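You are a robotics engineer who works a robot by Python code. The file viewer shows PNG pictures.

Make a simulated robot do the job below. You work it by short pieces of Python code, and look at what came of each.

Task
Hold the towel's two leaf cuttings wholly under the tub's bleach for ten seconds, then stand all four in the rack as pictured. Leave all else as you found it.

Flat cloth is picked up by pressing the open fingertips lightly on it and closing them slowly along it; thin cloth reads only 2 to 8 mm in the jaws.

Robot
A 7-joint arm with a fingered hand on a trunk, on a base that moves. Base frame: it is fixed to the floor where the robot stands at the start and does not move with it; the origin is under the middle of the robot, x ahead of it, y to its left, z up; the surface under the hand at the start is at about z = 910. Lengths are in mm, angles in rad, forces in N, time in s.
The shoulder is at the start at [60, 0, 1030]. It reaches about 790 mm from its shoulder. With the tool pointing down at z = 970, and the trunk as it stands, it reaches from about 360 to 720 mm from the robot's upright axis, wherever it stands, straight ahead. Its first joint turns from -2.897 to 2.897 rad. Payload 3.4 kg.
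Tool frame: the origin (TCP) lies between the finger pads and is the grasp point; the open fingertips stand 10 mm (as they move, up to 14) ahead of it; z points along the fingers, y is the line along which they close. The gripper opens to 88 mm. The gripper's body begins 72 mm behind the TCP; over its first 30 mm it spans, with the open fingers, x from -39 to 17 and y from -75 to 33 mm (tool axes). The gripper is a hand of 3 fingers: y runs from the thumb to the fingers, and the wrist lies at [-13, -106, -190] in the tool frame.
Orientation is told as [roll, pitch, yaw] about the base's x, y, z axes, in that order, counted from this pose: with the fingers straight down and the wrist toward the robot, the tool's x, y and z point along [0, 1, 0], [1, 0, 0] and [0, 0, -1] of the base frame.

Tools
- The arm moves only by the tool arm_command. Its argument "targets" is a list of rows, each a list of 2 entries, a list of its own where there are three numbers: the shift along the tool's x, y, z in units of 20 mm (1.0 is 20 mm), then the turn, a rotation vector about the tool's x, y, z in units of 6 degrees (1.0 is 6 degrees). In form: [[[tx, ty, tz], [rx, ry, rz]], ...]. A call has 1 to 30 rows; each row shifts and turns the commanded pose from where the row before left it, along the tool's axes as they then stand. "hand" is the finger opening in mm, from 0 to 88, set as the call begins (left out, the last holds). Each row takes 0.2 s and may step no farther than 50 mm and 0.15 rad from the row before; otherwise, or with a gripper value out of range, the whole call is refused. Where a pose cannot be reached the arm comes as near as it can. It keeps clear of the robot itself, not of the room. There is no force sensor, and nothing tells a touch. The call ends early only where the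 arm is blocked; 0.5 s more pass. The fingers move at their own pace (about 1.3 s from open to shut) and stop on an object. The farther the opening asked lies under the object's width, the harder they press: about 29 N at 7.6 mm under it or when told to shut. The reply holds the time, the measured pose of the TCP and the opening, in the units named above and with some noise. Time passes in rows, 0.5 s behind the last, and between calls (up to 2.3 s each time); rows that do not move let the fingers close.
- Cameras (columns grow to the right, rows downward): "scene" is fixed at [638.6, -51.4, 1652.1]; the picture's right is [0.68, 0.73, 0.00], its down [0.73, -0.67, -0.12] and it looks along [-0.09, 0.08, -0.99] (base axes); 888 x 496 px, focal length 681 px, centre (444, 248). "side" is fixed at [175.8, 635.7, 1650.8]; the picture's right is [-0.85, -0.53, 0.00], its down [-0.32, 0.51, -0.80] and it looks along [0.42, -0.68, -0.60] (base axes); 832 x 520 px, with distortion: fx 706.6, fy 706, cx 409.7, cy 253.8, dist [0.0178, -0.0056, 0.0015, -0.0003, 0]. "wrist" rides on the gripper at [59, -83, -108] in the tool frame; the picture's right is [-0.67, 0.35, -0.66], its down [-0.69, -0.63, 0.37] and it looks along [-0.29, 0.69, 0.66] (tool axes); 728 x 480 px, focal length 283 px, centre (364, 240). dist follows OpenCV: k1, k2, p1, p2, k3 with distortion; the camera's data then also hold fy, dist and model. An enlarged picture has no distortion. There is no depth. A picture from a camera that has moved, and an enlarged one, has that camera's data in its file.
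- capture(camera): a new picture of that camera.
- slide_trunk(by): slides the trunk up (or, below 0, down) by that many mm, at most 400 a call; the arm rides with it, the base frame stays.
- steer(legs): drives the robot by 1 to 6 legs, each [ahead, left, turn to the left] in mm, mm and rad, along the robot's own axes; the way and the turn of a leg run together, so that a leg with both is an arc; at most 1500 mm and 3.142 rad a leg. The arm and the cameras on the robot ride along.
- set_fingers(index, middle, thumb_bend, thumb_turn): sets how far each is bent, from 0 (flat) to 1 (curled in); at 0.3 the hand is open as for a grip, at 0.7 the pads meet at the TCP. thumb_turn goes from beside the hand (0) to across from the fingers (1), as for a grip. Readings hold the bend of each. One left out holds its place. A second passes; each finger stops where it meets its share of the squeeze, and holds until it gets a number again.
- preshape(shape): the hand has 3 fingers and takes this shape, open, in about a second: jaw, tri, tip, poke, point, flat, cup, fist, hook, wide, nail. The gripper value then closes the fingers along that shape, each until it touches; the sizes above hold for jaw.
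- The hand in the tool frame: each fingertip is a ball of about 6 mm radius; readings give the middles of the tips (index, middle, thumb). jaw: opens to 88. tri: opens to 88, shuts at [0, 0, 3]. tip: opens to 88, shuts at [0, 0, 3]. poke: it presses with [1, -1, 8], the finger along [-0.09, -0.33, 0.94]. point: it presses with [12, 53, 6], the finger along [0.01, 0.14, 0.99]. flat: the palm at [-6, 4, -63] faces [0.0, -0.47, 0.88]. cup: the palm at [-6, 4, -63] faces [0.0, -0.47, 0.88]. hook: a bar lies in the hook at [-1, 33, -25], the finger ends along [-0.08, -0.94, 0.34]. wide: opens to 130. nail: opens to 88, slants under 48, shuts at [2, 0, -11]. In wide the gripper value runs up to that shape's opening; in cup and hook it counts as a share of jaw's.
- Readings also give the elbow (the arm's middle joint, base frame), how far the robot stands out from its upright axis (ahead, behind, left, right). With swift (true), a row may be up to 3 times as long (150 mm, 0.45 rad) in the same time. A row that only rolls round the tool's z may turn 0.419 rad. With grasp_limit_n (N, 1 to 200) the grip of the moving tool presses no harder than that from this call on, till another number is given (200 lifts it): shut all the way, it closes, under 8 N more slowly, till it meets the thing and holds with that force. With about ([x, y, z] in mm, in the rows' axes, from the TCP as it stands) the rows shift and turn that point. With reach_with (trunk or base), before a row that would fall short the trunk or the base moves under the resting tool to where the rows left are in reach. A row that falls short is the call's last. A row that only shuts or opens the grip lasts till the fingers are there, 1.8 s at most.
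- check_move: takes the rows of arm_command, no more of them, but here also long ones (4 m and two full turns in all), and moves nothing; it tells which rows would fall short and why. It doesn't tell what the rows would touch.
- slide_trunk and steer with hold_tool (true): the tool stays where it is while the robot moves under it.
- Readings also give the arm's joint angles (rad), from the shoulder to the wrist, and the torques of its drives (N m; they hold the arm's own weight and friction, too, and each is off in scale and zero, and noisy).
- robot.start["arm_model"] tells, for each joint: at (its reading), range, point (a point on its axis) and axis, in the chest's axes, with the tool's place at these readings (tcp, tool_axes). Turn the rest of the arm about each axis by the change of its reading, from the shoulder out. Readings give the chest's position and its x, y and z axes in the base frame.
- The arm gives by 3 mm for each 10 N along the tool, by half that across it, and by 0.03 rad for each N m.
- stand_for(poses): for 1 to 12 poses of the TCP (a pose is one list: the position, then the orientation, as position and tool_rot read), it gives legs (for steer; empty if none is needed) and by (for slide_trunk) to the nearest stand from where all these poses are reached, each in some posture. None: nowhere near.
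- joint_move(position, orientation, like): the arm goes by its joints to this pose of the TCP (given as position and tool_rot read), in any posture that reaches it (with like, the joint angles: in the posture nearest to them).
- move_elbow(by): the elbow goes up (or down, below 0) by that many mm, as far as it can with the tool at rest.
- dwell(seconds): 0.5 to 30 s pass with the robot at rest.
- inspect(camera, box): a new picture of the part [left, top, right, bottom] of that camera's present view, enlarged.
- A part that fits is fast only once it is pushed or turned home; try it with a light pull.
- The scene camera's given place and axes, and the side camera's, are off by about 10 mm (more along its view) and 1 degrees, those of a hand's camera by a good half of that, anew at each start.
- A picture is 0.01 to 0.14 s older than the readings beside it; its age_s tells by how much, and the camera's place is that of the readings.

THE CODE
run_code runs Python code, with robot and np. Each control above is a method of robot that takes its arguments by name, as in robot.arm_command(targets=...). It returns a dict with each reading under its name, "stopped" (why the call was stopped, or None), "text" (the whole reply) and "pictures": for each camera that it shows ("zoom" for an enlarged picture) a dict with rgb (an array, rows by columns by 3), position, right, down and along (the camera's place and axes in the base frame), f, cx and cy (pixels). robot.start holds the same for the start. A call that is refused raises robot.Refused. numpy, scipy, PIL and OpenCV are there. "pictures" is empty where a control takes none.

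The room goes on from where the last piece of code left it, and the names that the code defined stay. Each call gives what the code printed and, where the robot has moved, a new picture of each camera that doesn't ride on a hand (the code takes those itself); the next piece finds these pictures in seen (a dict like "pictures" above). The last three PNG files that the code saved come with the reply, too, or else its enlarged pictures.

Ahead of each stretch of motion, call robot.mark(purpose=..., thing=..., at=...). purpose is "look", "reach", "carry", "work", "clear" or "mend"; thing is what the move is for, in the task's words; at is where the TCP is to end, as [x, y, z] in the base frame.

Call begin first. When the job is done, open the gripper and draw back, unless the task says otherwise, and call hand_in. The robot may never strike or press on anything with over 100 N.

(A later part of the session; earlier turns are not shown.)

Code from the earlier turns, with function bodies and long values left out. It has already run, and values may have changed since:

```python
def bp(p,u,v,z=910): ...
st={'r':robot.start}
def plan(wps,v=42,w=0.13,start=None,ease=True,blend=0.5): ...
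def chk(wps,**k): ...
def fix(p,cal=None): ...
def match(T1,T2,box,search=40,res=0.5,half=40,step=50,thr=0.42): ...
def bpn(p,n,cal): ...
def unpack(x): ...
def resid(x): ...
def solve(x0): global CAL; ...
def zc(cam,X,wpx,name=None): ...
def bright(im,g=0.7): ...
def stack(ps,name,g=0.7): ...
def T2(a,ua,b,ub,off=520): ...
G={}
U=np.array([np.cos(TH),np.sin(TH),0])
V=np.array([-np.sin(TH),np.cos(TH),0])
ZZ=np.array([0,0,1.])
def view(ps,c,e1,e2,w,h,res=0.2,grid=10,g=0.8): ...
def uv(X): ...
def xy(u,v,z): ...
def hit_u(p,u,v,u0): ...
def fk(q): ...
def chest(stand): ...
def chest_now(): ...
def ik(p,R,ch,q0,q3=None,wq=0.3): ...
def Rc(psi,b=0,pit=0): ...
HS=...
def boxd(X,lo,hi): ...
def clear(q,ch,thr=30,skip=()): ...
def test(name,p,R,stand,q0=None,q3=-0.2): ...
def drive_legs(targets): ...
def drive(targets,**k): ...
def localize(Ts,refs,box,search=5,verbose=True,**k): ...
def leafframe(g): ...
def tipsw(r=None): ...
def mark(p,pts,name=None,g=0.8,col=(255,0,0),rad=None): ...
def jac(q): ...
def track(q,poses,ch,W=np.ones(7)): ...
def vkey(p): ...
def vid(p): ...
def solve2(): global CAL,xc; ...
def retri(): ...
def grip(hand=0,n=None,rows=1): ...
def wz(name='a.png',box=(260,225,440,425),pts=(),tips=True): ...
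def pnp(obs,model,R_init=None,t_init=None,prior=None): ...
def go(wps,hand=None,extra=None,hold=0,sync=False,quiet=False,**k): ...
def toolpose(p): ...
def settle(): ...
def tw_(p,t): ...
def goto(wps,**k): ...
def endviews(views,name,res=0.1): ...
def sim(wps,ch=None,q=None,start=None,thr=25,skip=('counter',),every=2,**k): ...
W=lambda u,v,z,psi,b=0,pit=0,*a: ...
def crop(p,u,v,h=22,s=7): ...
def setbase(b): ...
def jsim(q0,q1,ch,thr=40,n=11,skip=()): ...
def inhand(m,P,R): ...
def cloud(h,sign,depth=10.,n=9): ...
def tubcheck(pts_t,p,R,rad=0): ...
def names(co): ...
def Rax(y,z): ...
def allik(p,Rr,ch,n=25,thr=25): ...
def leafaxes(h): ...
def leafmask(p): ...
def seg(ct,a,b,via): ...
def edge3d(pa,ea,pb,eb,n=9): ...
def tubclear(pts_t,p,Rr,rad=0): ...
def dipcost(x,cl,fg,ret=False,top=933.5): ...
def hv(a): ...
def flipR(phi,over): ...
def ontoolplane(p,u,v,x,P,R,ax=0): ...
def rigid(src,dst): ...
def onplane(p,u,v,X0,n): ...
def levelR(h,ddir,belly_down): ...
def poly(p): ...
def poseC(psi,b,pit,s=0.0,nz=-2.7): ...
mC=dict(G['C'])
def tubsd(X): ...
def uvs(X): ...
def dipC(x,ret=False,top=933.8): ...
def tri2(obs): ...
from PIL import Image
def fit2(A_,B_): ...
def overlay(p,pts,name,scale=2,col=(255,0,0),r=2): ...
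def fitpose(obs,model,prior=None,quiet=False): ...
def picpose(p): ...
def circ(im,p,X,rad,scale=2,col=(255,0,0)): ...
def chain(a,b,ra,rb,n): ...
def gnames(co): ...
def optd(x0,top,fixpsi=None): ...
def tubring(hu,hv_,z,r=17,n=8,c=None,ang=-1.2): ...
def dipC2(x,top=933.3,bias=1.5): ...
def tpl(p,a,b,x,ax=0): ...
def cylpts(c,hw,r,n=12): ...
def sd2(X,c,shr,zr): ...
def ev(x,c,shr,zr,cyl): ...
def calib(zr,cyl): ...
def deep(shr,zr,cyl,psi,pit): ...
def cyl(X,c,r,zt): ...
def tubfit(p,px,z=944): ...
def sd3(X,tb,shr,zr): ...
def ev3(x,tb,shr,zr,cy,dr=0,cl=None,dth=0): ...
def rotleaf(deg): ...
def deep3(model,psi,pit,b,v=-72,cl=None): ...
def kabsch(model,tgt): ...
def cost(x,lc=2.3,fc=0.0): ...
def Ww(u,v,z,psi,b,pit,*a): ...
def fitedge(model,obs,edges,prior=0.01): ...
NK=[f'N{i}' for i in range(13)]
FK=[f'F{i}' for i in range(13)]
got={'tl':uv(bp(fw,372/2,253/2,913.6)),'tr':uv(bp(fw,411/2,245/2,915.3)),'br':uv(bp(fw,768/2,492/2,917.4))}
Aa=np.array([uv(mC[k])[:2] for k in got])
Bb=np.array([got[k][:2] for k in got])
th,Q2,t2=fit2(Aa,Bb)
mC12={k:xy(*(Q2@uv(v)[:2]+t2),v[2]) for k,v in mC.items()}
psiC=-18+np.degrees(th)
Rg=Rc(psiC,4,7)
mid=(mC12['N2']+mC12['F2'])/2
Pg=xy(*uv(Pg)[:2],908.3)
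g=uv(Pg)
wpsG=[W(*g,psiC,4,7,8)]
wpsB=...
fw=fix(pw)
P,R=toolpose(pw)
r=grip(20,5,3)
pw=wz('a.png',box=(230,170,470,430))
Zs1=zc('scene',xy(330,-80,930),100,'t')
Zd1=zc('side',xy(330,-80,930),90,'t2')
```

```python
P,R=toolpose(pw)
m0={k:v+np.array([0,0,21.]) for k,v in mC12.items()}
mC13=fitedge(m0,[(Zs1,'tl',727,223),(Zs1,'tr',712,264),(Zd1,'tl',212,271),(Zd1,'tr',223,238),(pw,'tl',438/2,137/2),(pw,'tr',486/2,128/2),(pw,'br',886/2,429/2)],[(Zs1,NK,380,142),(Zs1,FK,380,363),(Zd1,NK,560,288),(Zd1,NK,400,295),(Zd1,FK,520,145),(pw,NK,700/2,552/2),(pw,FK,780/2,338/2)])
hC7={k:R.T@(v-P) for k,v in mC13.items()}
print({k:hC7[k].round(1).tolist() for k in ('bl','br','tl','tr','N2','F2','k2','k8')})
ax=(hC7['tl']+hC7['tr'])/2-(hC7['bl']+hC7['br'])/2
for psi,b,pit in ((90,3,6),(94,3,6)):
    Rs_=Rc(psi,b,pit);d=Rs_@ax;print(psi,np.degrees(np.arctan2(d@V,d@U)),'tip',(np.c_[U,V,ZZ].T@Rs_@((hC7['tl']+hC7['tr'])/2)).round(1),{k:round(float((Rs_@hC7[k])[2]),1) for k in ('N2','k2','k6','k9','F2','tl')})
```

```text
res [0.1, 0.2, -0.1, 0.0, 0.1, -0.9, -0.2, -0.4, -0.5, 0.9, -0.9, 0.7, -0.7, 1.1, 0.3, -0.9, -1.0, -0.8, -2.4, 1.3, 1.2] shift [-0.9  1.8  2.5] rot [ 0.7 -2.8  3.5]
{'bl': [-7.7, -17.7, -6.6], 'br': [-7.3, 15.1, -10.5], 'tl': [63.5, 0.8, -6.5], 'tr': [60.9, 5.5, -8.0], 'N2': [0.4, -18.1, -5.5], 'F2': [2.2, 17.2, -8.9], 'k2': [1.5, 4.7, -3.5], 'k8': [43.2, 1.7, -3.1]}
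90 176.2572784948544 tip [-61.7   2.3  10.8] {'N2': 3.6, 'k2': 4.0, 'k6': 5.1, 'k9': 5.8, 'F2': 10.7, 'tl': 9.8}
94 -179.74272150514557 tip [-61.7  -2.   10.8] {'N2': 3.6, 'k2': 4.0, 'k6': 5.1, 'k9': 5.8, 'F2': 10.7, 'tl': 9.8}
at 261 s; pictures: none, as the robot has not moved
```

```python
wpsB=[W(318,-82,975,psiC+3,3,4.5,26),Ww(175,-45,1190,-5,3,4),Ww(105,-85,1245,30,3,4),Ww(58,-180,1240,64,2,5),Ww(40,-255,1175,88,2,6),W(33.5,-150,935,93,1.5,6,28),W(33.5,-150,911,93,1.5,6,9)]
sim(wpsB,every=3,thr=45)
print(chk(wpsB)['text'][:200])
```

```text
0 [-1.04, 0.72, -1.08, 1.99, 0.93, 0.22, -0.08] e0 [ -50.   30. 1283.] [ 199.  -65. 1119.] {'roll': (21, 'hand0'), 'tub': (37, 'hand10')}
3 [-1.21, 0.55, -1.2, 2.0, 0.82, 0.3, -0.18] e0 [ -87.   14. 1313.] [ 185.  -48. 1173.] {'roll': (42, 'hand1')}
6 [-1.45, 0.16, -1.34, 2.13, 0.58, 0.29, -0.43] e0 [-130.  -68. 1353.] [ 147.  -60. 1208.] {'roll': (43, 'hand2')}
9 [-2.21, 0.31, -2.22, 2.24, 1.04, 0.67, -1.14] e0 [-183.  -47. 1351.] [ 107.  -84. 1242.] {}
12 [-2.3, 0.39, -2.52, 2.36, 1.07, 1.06, -1.63] e0 [-202.  -45. 1349.] [  74. -144. 1242.] {'roll': (32, 'hand2')}
15 [-2.1, 0.35, -2.57, 2.42, 0.93, 1.38, -2.12] e0 [-184.  -49. 1351.] [  52. -206. 1219.] {'roll': (23, 'hand2')}
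18 [-1.95, 0.05, -2.56, 2.43, 0.63, 1.33, -2.51] e0 [-146. -118. 1359.] [  45. -261. 1156.] {'roll': (36, 'hand2')}
21 [-1.96, -0.23, -2.57, 2.39, 0.49, 1.12, -2.55] e0 [-119. -186. 1344.] [  57. -274. 1101.] {'roll': (30, 'hand2'), 'pot': (42, 'hand0'), 'leaves': (37, 'hand0')}
23 [-1.96, -0.29, -2.57, 2.38, 0.47, 1.07, -2.55] e0 [-114. -198. 1339.] [  57. -274. 1088.] {'roll': (30, 'hand2'), 'pot': (36, 'hand0'), 'leaves': (38, 'hand0')}
rows 24 maxerr 0.2 max dq [0.4 0.2 0.5 0.1 0.3 0.1 0.3] worst {'roll': (21, 'hand0', 0), 'tub': (37, 'hand10', 0), 'leaves': (36, 'hand0', 20), 'pot': (36, 'hand0', 23)} end [-1.96, -0.29, -2.57, 2.38, 0.47, 1.07, -2.55]
24 every row is in reach
fingertips at the last pose, as now bent (base frame): [[395.0, 28.0, 923.0], [402.0, 1.0, 956.0], [391.0, -11.0, 919.0]]
every row is in reach
fingertips at the last pose, as now bent (base frame): [[395.0, 28.0, 923.0], [402.0, 1.0, 956.0], [391.0, -11.0, 919.0]]
at 261 s; pictures: scene, side
```

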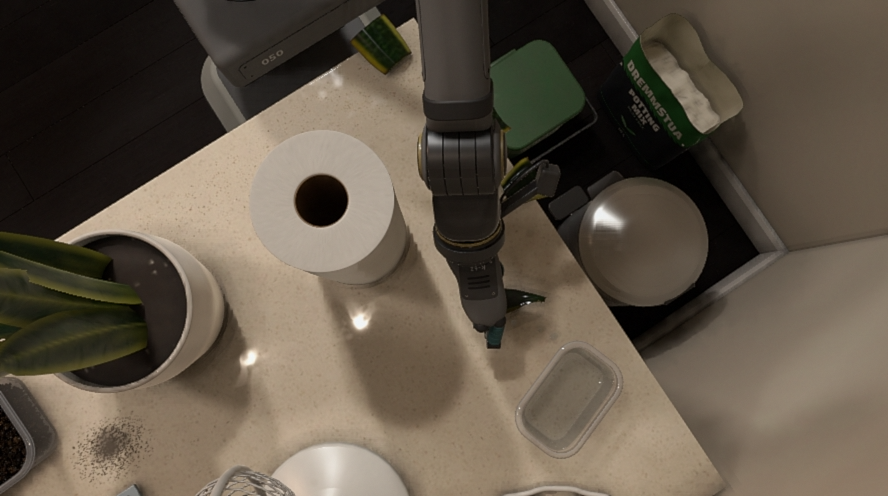

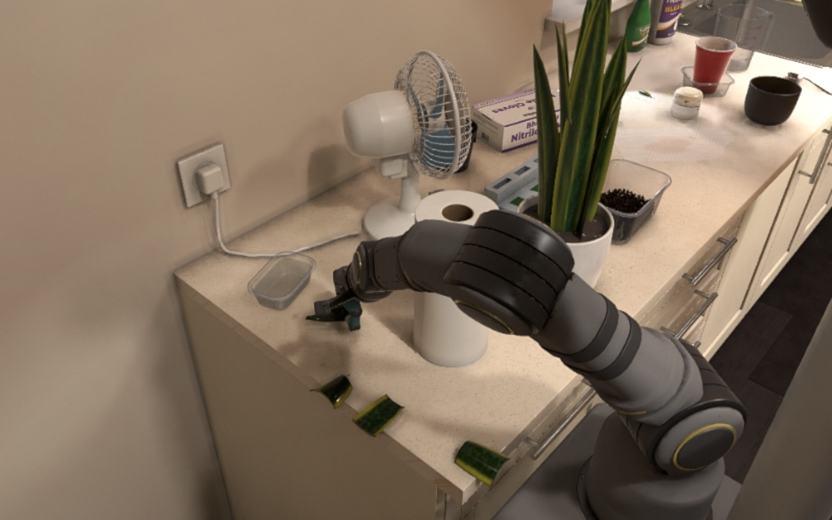

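```python
robot.mark(purpose='carry',thing='pointed leaf cutting',at=xy(33.5,-150,908.5).tolist())
goto(wpsB)
pw=wz('a.png',box=(230,170,470,430))
Zs1=zc('scene',xy(5,-150,915),100,'t')
Zd1=zc('side',xy(5,-150,915),110,'t2')
stack([Zs1,Zd1],'b.png');print(st['r']['fingertips'])
```

```text
t 266.4 stopped None gap 28.7 q [-1.597, -0.421, -2.189, 2.384, 0.295, 1.005, -2.381] 
 uv [  34.3 -151.5  909.6] err [ 0.8 -1.5 -1.4] rot err [ 0.1  0.1 -0.4] elbow [-140. -239. 1324.] 
 tips [[31.5, -132.4, 923.0], [43.1, -159.5, 955.6], [34.6, -172.6, 919.5]] tq [-0.12, 4.35, 1.46, -2.03, 0.16, 0.33, -0.01]
[[2.3, 20.5, -11.2], [-7.1, -3.4, -46.8], [1.0, -19.9, -12.0]]
at 266 s; pictures: scene, side, a.png, b.png
```

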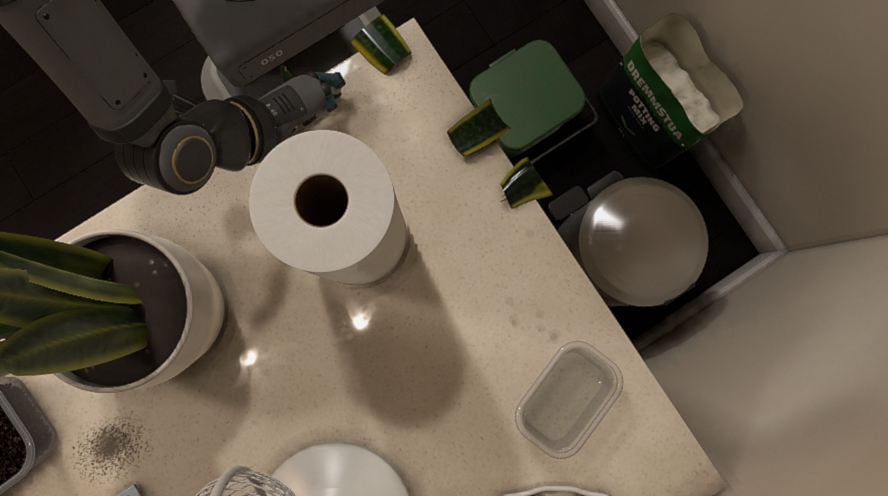

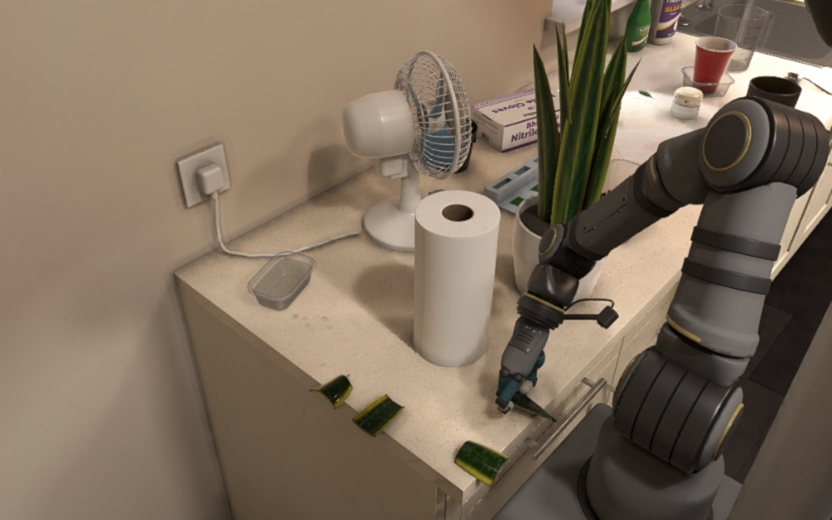

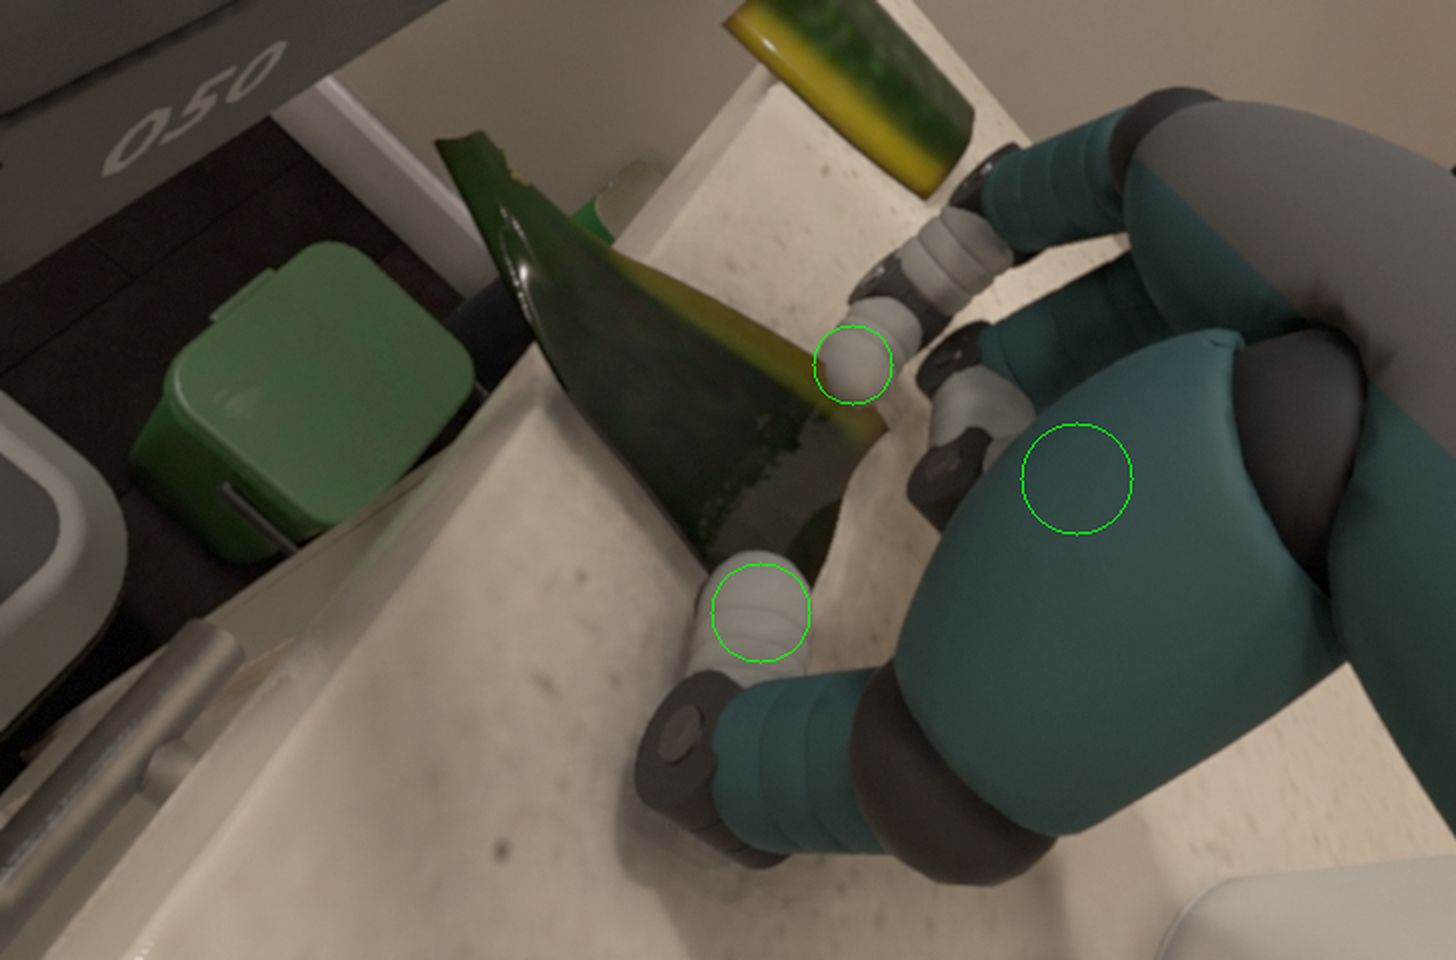

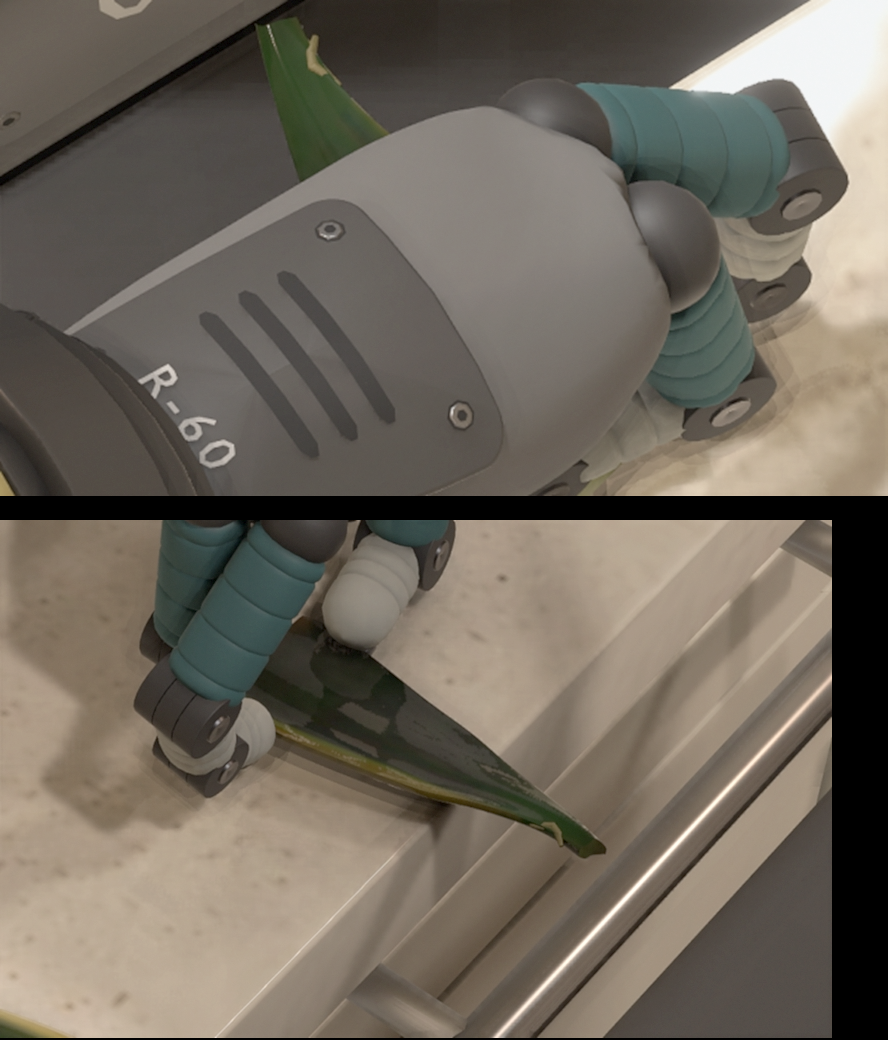

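```python
tl_=tri2([(Zs1,256,25),(Zd1,606,332)]);print(uv(tl_))
assert -32<uv(tl_)[0]<-24
robot.mark(purpose='clear',thing='pointed leaf cutting',at=xy(34.2,-151.3,908).tolist())
goto([W(34.2,-151.3,908,93,1.5,6,3)],hand=42,hold=2)
pw=wz('a.png',box=(230,170,470,430))
Zd1=zc('side',xy(5,-150,915),80,'t2');Image.fromarray(Zd1['rgb']).save('b.png')
```

```text
[ -30.1 -154.7  920.5]
t 267.6 stopped None gap 42.2 q [-1.604, -0.429, -2.19, 2.382, 0.286, 1.002, -2.379] 
 uv [  33.5 -150.3  908. ] err [-0.7  1.  -0. ] rot err [0.1 0.1 0.1] elbow [-137. -238. 1328.] 
 tips [[31.9, -125.8, 922.0], [41.9, -156.9, 948.9], [35.3, -178.4, 916.6]] tq [0.15, 5.04, 1.53, -2.11, 0.23, 0.37, 0.0]
at 268 s; pictures: scene, side, a.png, b.png
```

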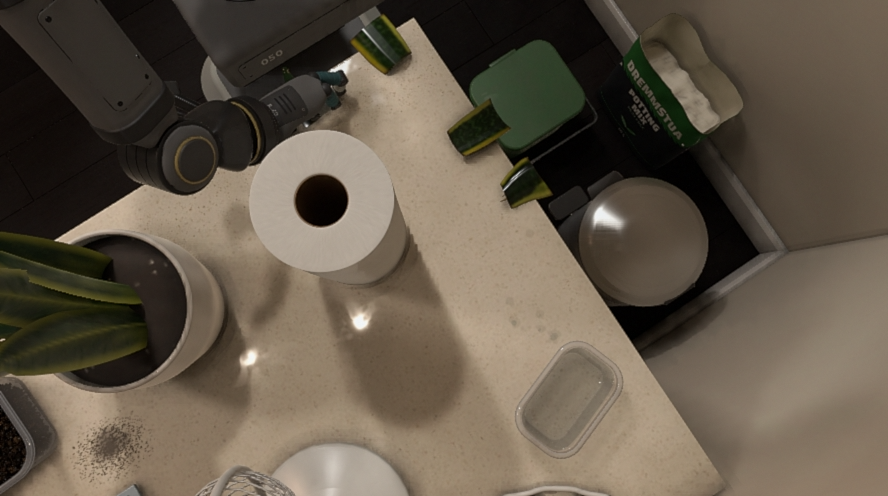

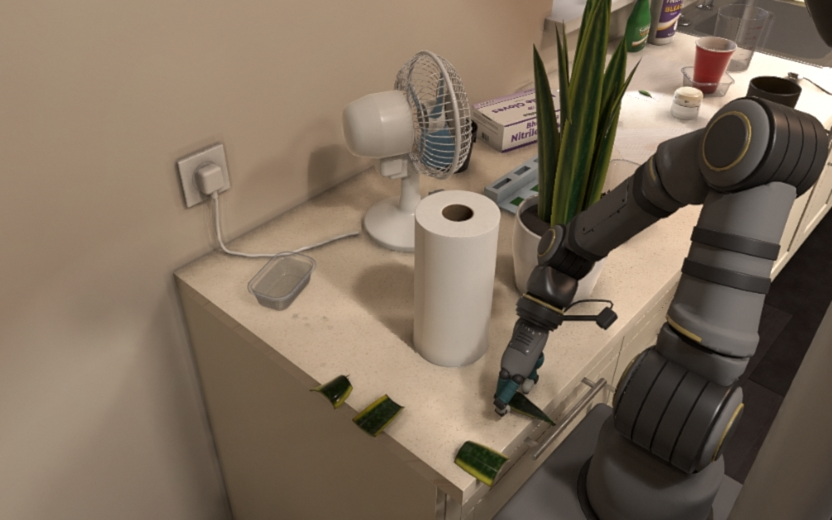

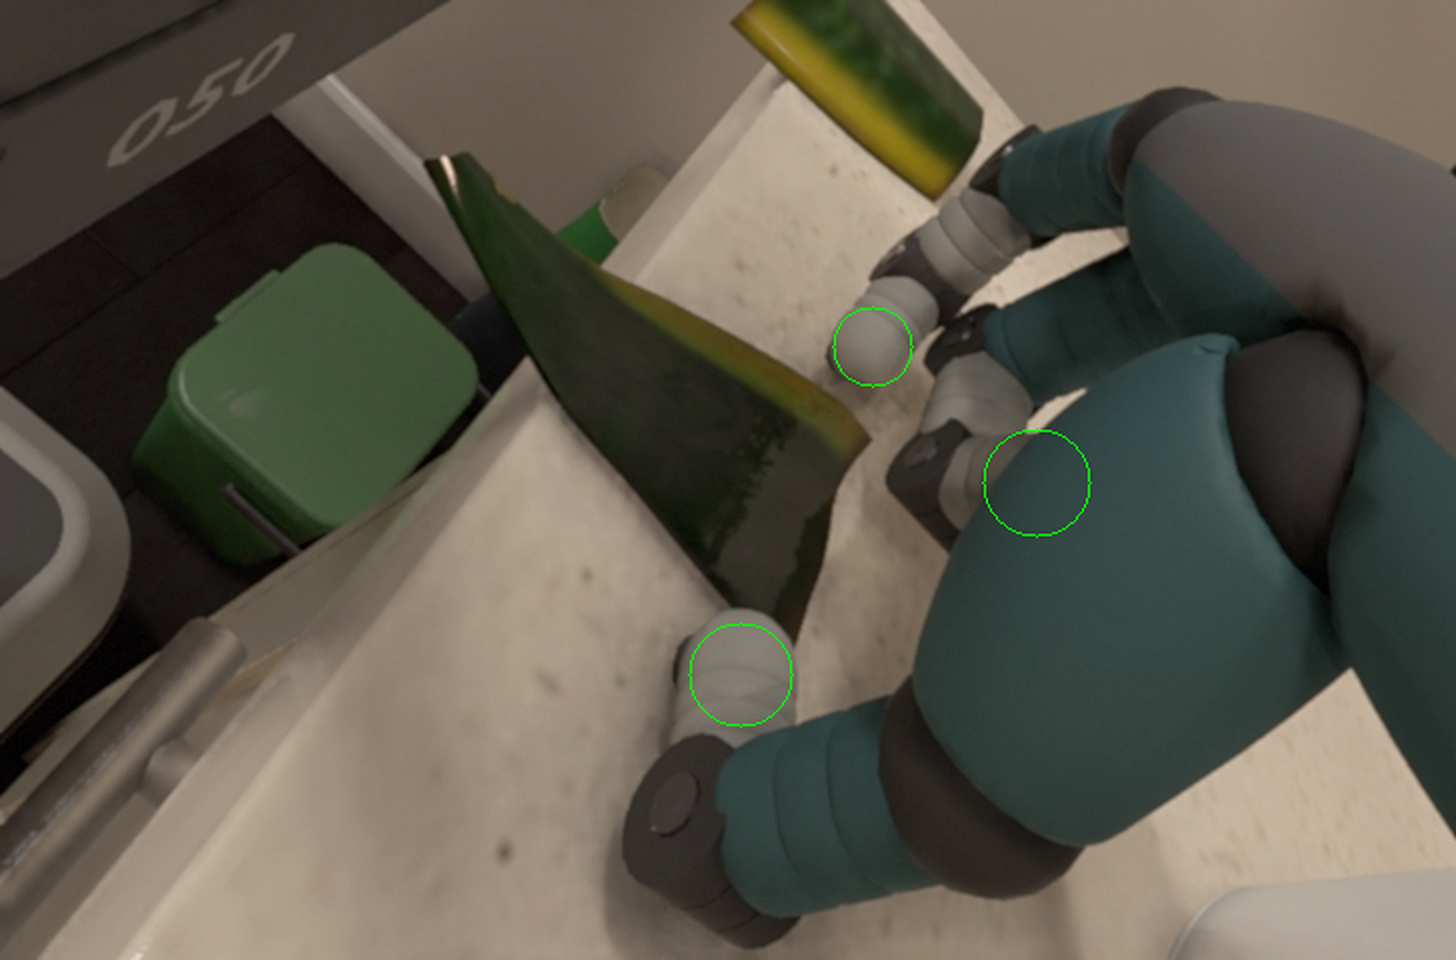

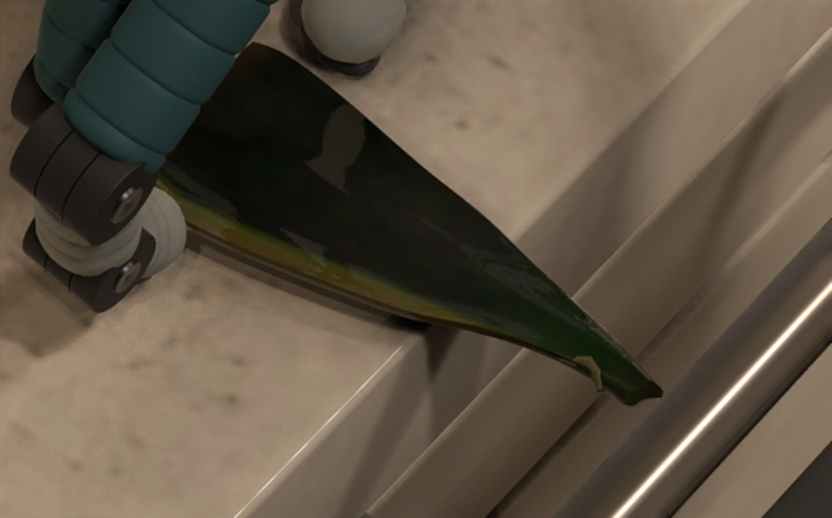

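```python
print({k:(uv(v).round(1).tolist() if np.shape(v)==(3,) else np.shape(v)) for k,v in G['B2'].items()})
print({k:(uv(v).round(1).tolist() if np.shape(v)==(3,) else np.shape(v)) for k,v in G['A2'].items()})
ZsB=zc('scene',xy(230,-3,915),60,'t');ZdB=zc('side',xy(230,-3,915),50,'t2')
im=overlay(ZsB,[v for v in G['B2'].values() if np.shape(v)==(3,)],'a.png',scale=1);im2=overlay(ZdB,[v for v in G['B2'].values() if np.shape(v)==(3,)],'a.png',scale=1)
ZsA=zc('scene',xy(150,-5,915),65,'t');ZdA=zc('side',xy(150,-5,915),60,'t2')
im3=overlay(ZsA,[v for v in G['A2'].values() if np.shape(v)==(3,)],'a.png',scale=1);im4=overlay(ZdA,[v for v in G['A2'].values() if np.shape(v)==(3,)],'a.png',scale=1)
o=Image.new('RGB',(1720,1040));o.paste(im,(0,0));o.paste(im2,(888,0));o.paste(im3,(0,520));o.paste(im4,(888,520));o.save('a.png')
print(HS)
```

```text
{'bl': [243.9, -24.7, 910.3], 'br': [214.1, -19.5, 910.5], 'tl': [255.9, 23.3, 910.1], 'tr': [205.2, 23.0, 911.3], 'root': [231.1, -31.6, 917.1], 'L0': [243.8, -24.3, 910.8], 'R0': [214.2, -19.4, 909.7], 'L1': [245.7, -18.8, 909.9], 'R1': [212.0, -15.0, 910.0], 'L2': [246.5, -12.0, 910.1], 'R2': [210.1, -10.1, 910.1], 'L3': [247.6, -5.8, 910.1], 'R3': [208.5, -5.2, 910.1], 'L4': [248.8, 0.5, 910.3], 'R4': [207.0, 0.2, 910.4], 'L5': [250.5, 6.2, 910.3], 'R5': [205.9, 5.9, 910.3], 'L6': [252.5, 11.8, 910.2], 'R6': [204.8, 11.4, 910.6], 'L7': [254.2, 17.4, 910.1], 'R7': [204.3, 17.6, 910.9], 'L8': [255.8, 23.3, 910.2], 'R8': [205.1, 23.0, 911.4], 'k0': [228.2, -22.4, 918.8], 'k1': [228.0, -17.5, 919.2], 'k2': [227.4, -11.7, 919.5], 'k3': [227.1, -6.1, 919.8], 'k4': [227.0, -0.3, 920.2], 'k5': [227.2, 5.4, 920.6], 'k6': [227.6, 10.9, 921.0], 'k7': [228.2, 16.8, 921.5], 'k8': [229.4, 22.4, 921.9], 'k9': [235.8, -23.5, 917.0], 'k10': [236.6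, -18.3, 917.4], 'k11': [236.7, -12.1, 917.8], 'k12': [237.0, -6.2, 918.3], 'k13': [237.6, -0.1, 918.7], 'k14': [238.5, 5.6, 919.2], 'k15': [239.6, 11.1, 919.7], 'k16': [240.8, 16.8, 920.1], 'k17': [242.2, 22.6, 920.7], 'k18': [220.9, -21.1, 917.2], 'k19': [219.7, -16.5, 917.4], 'k20': [218.5, -11.1, 917.7], 'k21': [217.5, -5.8, 917.9], 'k22': [216.7, -0.3, 918.2], 'k23': [216.3, 5.4, 918.6], 'k24': [215.9, 10.9, 918.9], 'k25': [216.0, 17.0, 919.3], 'k26': [216.9, 22.5, 919.8]}
{'bl': [133.9, -39.9, 919.3], 'br': [167.2, -40.0, 919.3], 'tl': [129.8, 21.9, 919.2], 'tr': [171.5, 21.7, 919.5]}
[((-13, -106, -190), 48), ((-13, -85, -162), 42), ((-13, -64, -134), 40), ((-12, -45, -110), 30), ((-10, -15, -92), 27), ((-10, 15, -78), 24), ((66, -93, -118), 26), ((0, -42, -65), 17), ((0, -42, -40), 13), ((-2, 42, -50), 17), ((-2, 42, -28), 16)]
at 268 s; pictures: a.png
```

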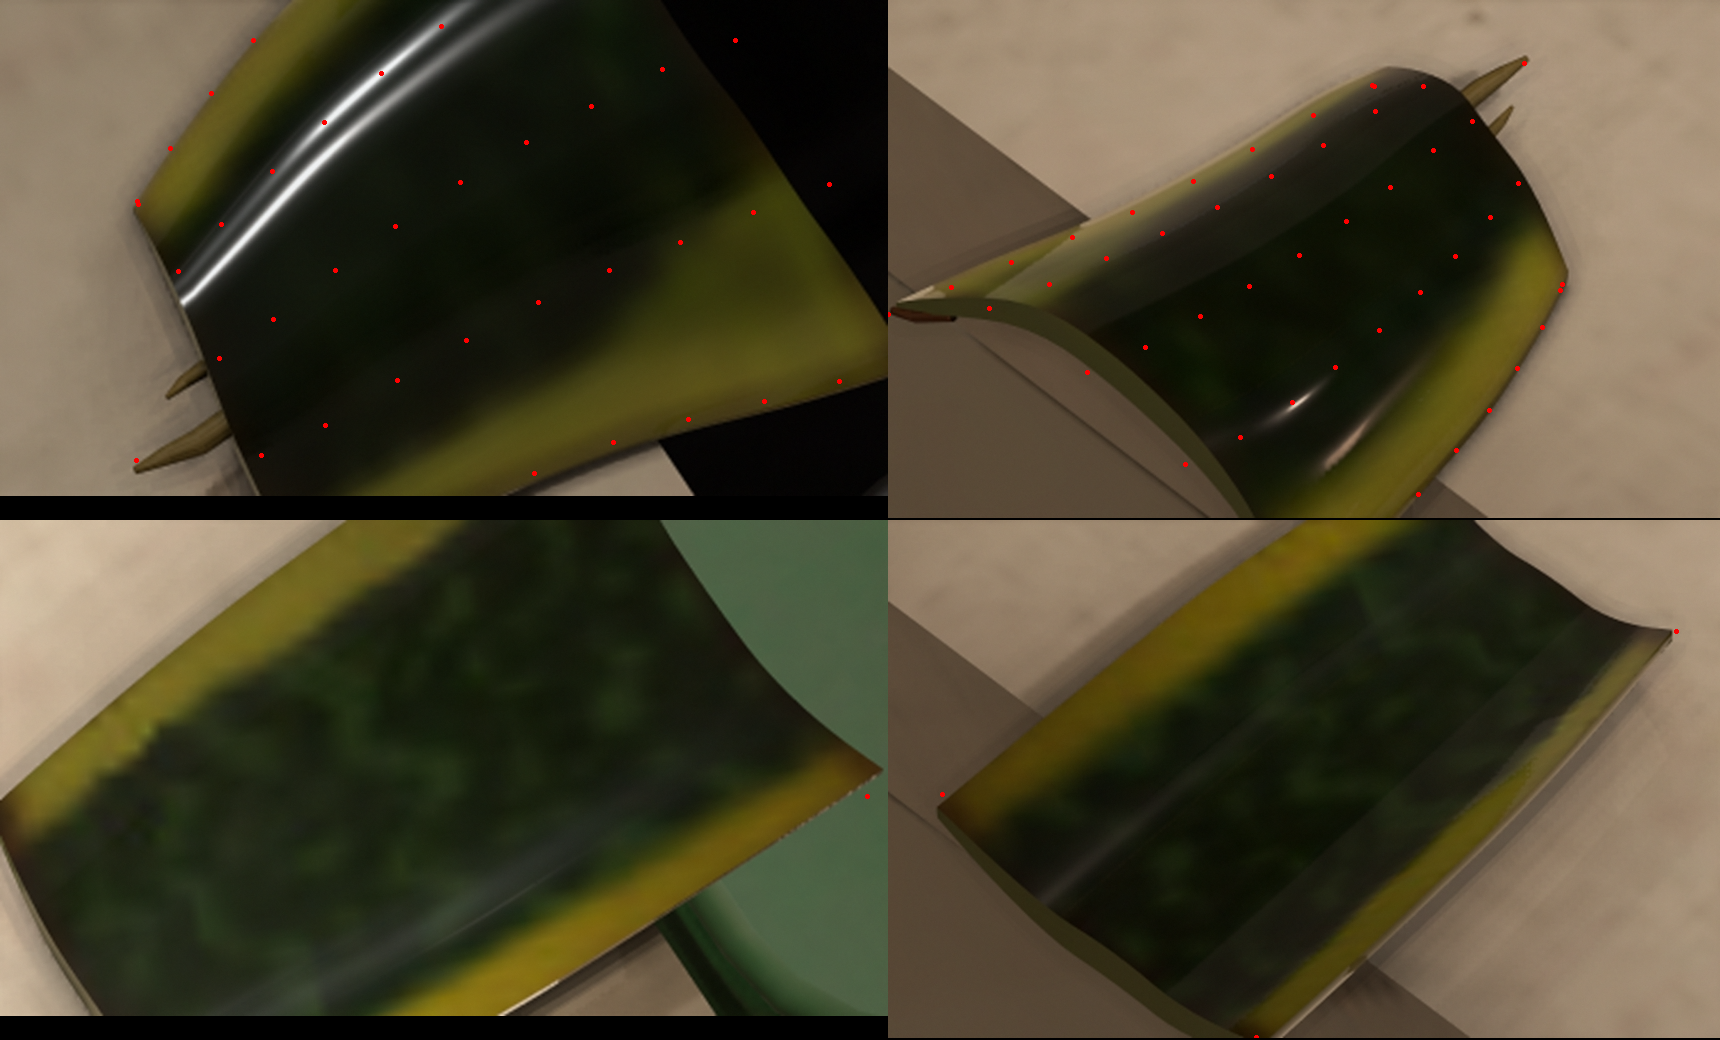

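```python
RB=Rc(90,0,-86);print((np.c_[U,V,ZZ].T@RB).round(2))
q0=np.array(st['r']['joint angles']);ch=chest_now()
pre=W(226.5,55,922.5,90,0,-86)
def trial(name,wps,**k):
    print('--',name);sim(wps,every=4,thr=35,**k)
up=[W(33.5,-150,935,93,1.5,6,12),Ww(40,-255,1180,90,2,4)]
trial('keep yaw',up+[Ww(58,-175,1245,88,0,-10),Ww(100,-50,1245,88,0,-30),Ww(190,120,1160,90,0,-60),W(226.5,75,945,90,0,-84),pre])
trial('yaw back',up+[Ww(58,-180,1240,64,2,5),Ww(105,-70,1240,45,-5,-10),Ww(190,100,1170,60,-10,-45),W(226.5,75,945,88,0,-82),pre])
```

```text
[[-1.   0.  -0. ]
 [ 0.   0.1 -1. ]
 [ 0.  -1.  -0.1]]
-- keep yaw
0 [-1.6, -0.41, -2.18, 2.38, 0.3, 1.02, -2.38] e0 [-140. -234. 1329.] [  58. -275. 1091.] {'roll': (30, 'hand2')}
4 [-1.46, 0.46, -2.09, 2.43, 0.82, 1.57, -2.61] e0 [-130.  -17. 1339.] [  44. -234. 1198.] {}
8 [-1.74, 0.97, -1.98, 2.26, 0.99, 1.55, -2.16] e0 [-173.   97. 1257.] [  96.  -61. 1245.] {}
12 [-1.55, 1.31, -1.6, 1.75, 0.96, 1.48, -1.76] e0 [-130.  138. 1167.] [ 181.  104. 1171.] {}
16 [-1.21, 1.63, -1.54, 0.89, 0.8, 1.75, -1.31] e0 [ -46.  118. 1081.] [ 239.  245. 1060.] {}
17 [-1.22, 1.67, -1.53, 0.93, 0.8, 1.72, -1.31] e0 [ -48.  118. 1072.] [ 239.  237. 1041.] {}
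rows 18 maxerr 0.0 max dq [0.2 0.4 0.1 0.3 0.3 0.2 0.2] worst {'roll': (30, 'hand2', 0)} end [-1.22, 1.67, -1.53, 0.93, 0.8, 1.72, -1.31]
-- yaw back
0 [-1.59, -0.41, -2.18, 2.38, 0.3, 1.02, -2.38] e0 [-140. -234. 1329.] [  58. -275. 1091.] {'roll': (30, 'hand2')}
4 [-1.43, 0.38, -2.07, 2.43, 0.84, 1.55, -2.56] e0 [-130.  -36. 1346.] [  43. -245. 1189.] {'roll': (34, 'hand2')}
8 [-1.66, 0.78, -2.12, 2.37, 1.3, 1.53, -1.94] e0 [-157.   60. 1296.] [  68. -150. 1242.] {'roll': (33, 'hand2')}
12 [-1.63, 1.07, -1.82, 2.12, 1.29, 1.33, -1.46] e0 [-151.  113. 1231.] [ 132.  -21. 1227.] {}
16 [-1.49, 1.32, -1.57, 1.67, 1.08, 1.44, -1.23] e0 [-115.  136. 1164.] [ 196.  112. 1165.] {}
20 [-1.28, 1.49, -1.5, 1.12, 0.86, 1.66, -1.24] e0 [ -64.  127. 1116.] [ 237.  211. 1109.] {}
23 [-1.22, 1.64, -1.48, 0.93, 0.75, 1.71, -1.3] e0 [ -48.  119. 1077.] [ 239.  237. 1041.] {}
rows 24 maxerr 0.0 max dq [0.2 0.4 0.1 0.2 0.3 0.2 0.2] worst {'roll': (24, 'hand2', 6)} end [-1.22, 1.64, -1.48, 0.93, 0.75, 1.71, -1.3]
at 268 s; pictures: none, as the robot has not moved
```

```python
wps=up+[Ww(58,-175,1245,88,0,-10),Ww(100,-50,1250,88,0,-30),Ww(190,140,1195,90,0,-60),W(226.5,78,955,90,0,-84),W(226.5,58,922.8,90,0,-86,22)]
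sim(wps,every=30,thr=35)
ps_=plan(wps,start=settle())
for p_,R_ in ps_:
    F=np.array([uv(p_+R_@np.array(c))-[0,0,r_] for c,r_ in HS]+[uv(p_+R_@np.array([0,30,-10.]))-[0,0,7]])
    ins=F[F[:,1]<45]
    if len(ins): print(int(ins[:,2].min()),end=' ')
robot.mark(purpose='reach',thing='rooted leaf cutting',at=xy(226.5,12,919.5).tolist())
goto(wps)
r=robot.preshape(shape='jaw');st['r']=r;print(r['fingertips'],r['finger_gap'])
pw=wz('a.png',box=(200,150,500,400))
Zs1=zc('scene',xy(228,25,918),110,'t');Zd1=zc('side',xy(228,25,918),100,'t2')
stack([Zs1,Zd1],'b.png')
```

```text
0 [-1.59, -0.41, -2.18, 2.38, 0.3, 1.02, -2.38] e0 [-140. -234. 1329.] [  58. -275. 1091.] {'roll': (30, 'hand2')}
18 [-1.21, 1.67, -1.54, 0.91, 0.81, 1.73, -1.31] e0 [ -47.  117. 1071.] [ 239.  240. 1042.] {}
rows 19 maxerr 0.0 max dq [0.2 0.4 0.1 0.2 0.3 0.2 0.2] worst {'roll': (30, 'hand2', 0)} end [-1.21, 1.67, -1.54, 0.91, 0.81, 1.73, -1.31]
914 Traceback (most recent call last):
  File "code226", line 4, in <module>
    for p_,R_ in ps_:
        ^^^^^
ValueError: too many values to unpack (expected 2)
at 268 s; pictures: none, as the robot has not moved
```

```python
ps_=plan(wps,start=settle());print(type(ps_),len(ps_))
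if isinstance(ps_,tuple): ps_=[a for a in ps_ if isinstance(a,list)][0]
lows=[]
for w in ps_:
    p_,R_=w[0],w[1]
    F=np.array([uv(p_+R_@np.array(c))-[0,0,r_] for c,r_ in HS]+[uv(p_+R_@np.array([0,30,-10.]))-[0,0,7]])
    ins=F[F[:,1]<45]
    if len(ins): lows.append(int(ins[:,2].min()))
print(lows)
assert min(lows[3:])>945
robot.mark(purpose='reach',thing='rooted leaf cutting',at=xy(226.5,12,919.5).tolist())
goto(wps)
r=robot.preshape(shape='jaw');st['r']=r;print(r['fingertips'],r['finger_gap'])
pw=wz('a.png',box=(200,150,500,400))
Zs1=zc('scene',xy(228,25,918),110,'t');Zd1=zc('side',xy(228,25,918),100,'t2')
stack([Zs1,Zd1],'b.png')
```

```text
<class 'tuple'> 2
[919, 931, 949, 985, 1012, 1029, 1033, 1026, 1020, 1010, 998, 992, 1054]
t 271.9 stopped None gap 42.2 q [-1.211, 1.676, -1.525, 0.901, 0.801, 1.731, -1.299] 
 uv [226.8  59.2 922.5] err [ 0.3  1.2 -0.3] rot err [-0.3  0.2  0. ] elbow [ -47.  116. 1073.] 
 tips [[226.1, 72.1, 897.4], [233.9, 98.4, 928.1], [227.0, 69.0, 950.3]] tq [-0.25, -12.27, -4.51, 0.71, -0.44, 0.08, -0.11]
[[5.9, 49.4, 1.7], [-9.3, 46.2, 4.2], [1.8, -47.8, 2.6]] 79.3
at 273 s; pictures: scene, side, a.png, b.png
```

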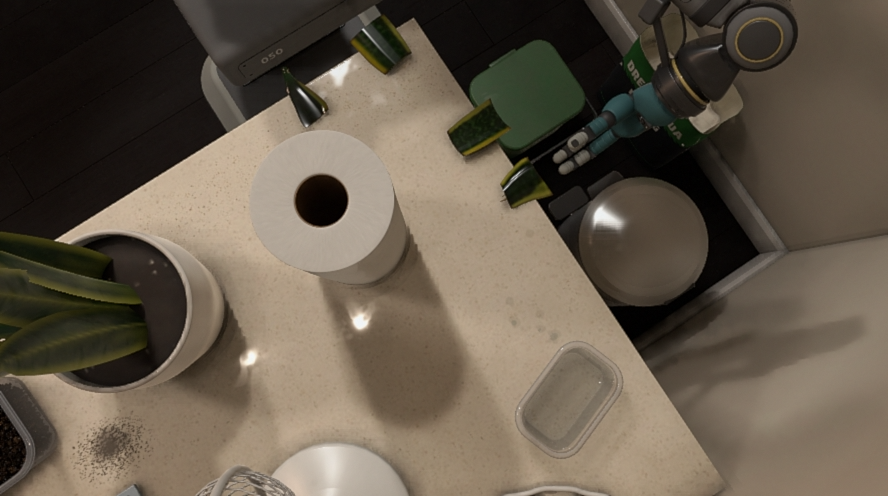

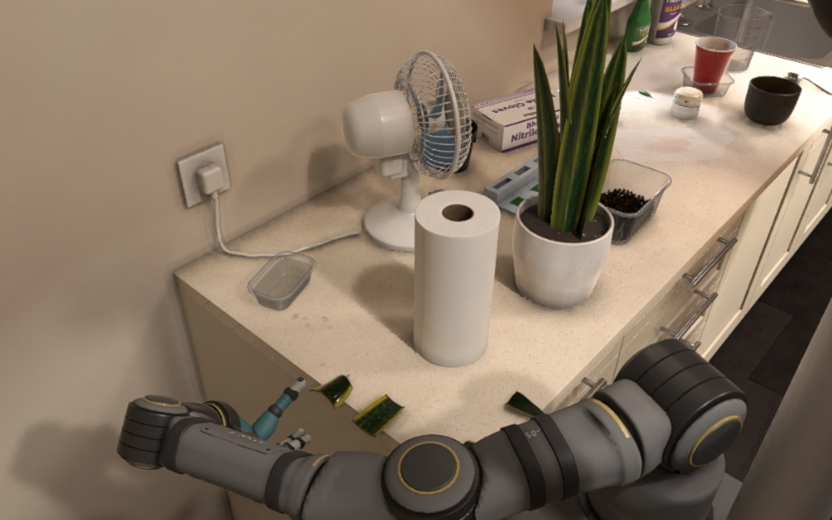

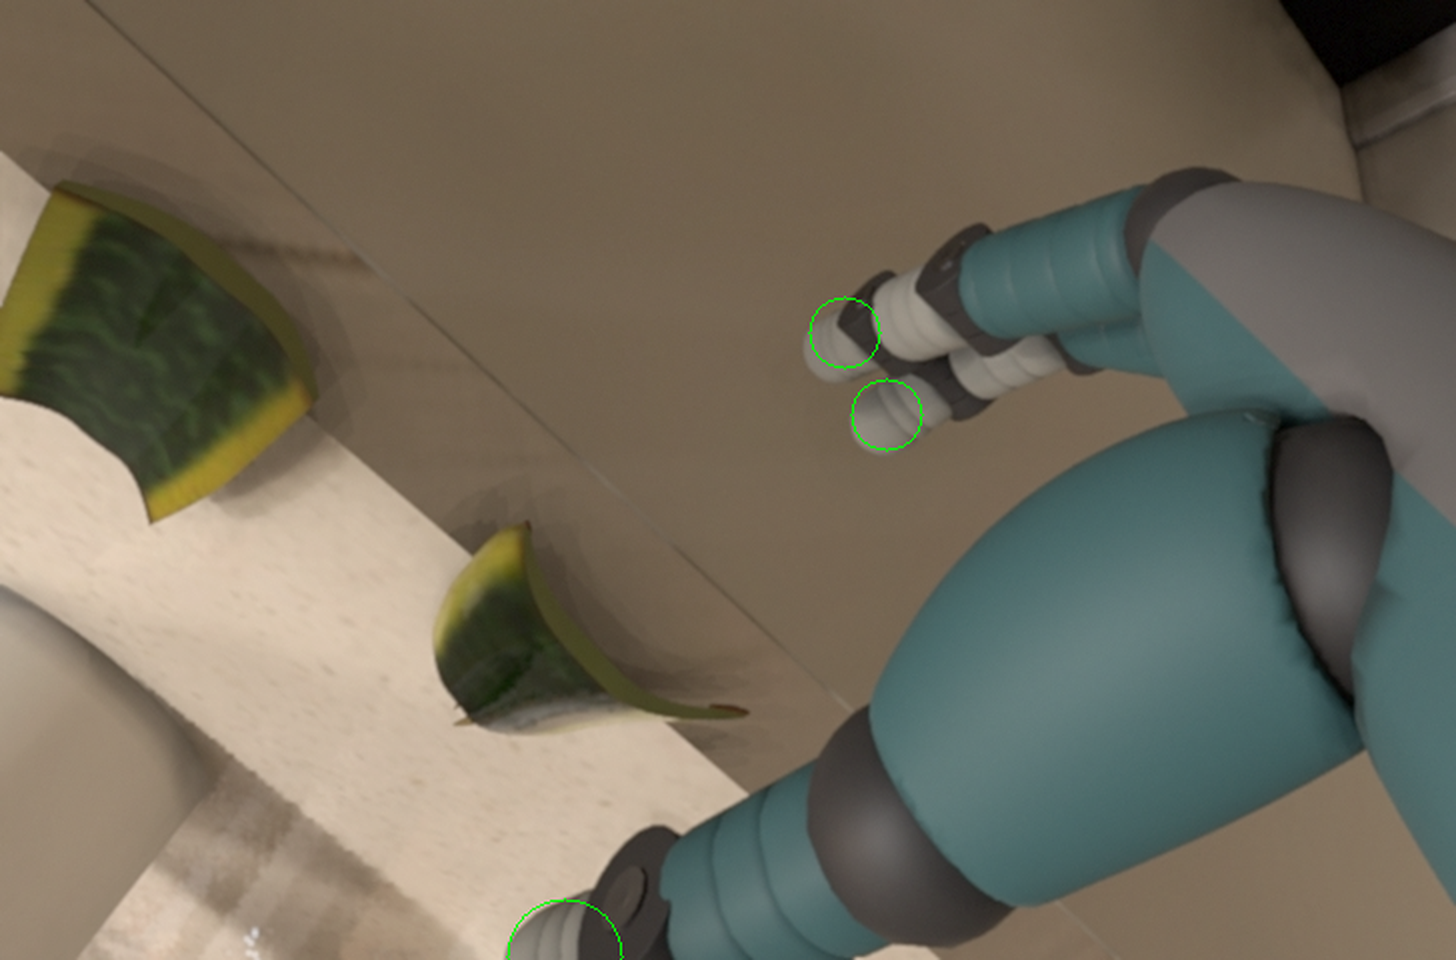

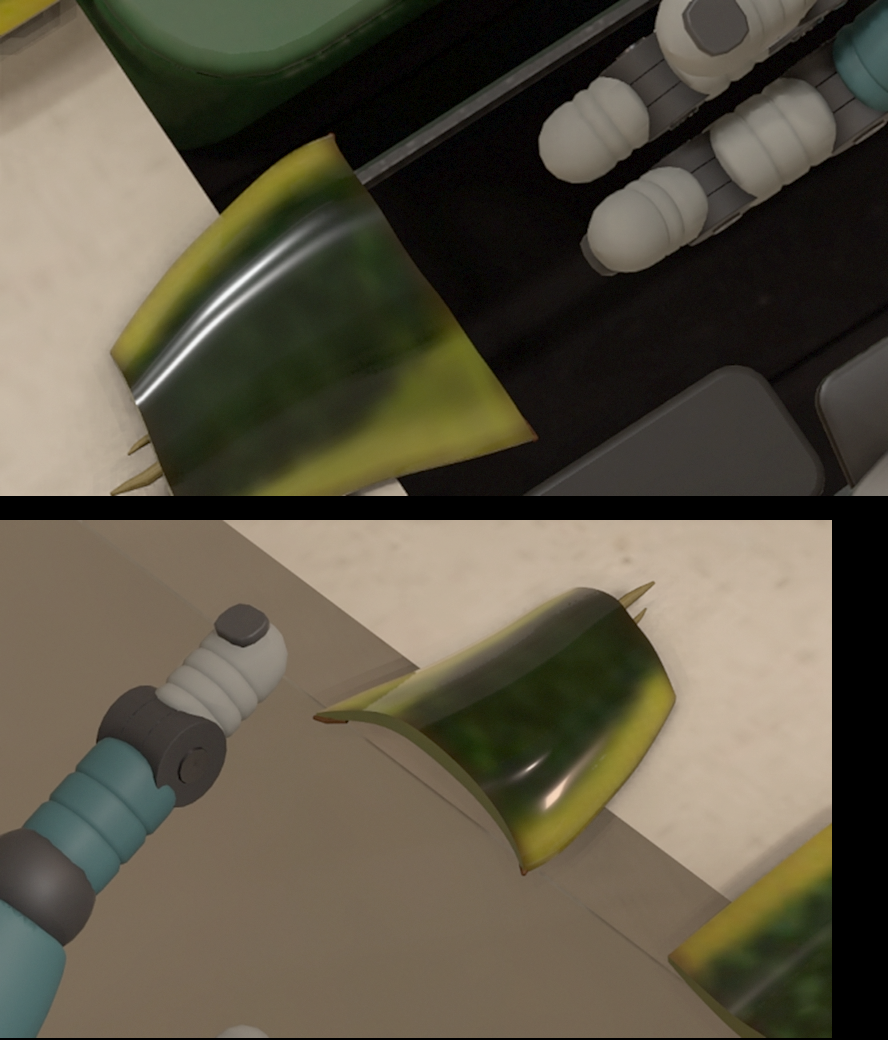

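```python
goto([W(226.5,37,921,90,0,-86,6)],hand=18,hold=2)
print(st['r']['fingertips'])
pw=wz('a.png',box=(270,240,430,400))
Zs1=zc('scene',xy(228,22,918),80,'t');Zd1=zc('side',xy(228,22,918),65,'t2')
im=stack([Zs1,Zd1],'b.png')
```

```text
t 275.1 stopped None gap 18.3 q [-1.26, 1.672, -1.511, 1.052, 0.796, 1.649, -1.361] 
 uv [227.9  37.  921. ] err [ 1.4 -0.   0. ] rot err [-0.  -0.1  0.1] elbow [ -59.  124. 1075.] 
 tips [[223.5, 34.9, 906.9], [237.1, 34.5, 904.9], [227.9, 33.7, 935.5]] tq [0.1, -12.1, -5.2, 0.52, -0.52, 0.13, -0.06]
[[4.4, 14.0, 3.0], [-9.2, 16.0, 3.6], [0.0, -14.6, 2.2]]
at 275 s; pictures: scene, side, a.png, b.png
```

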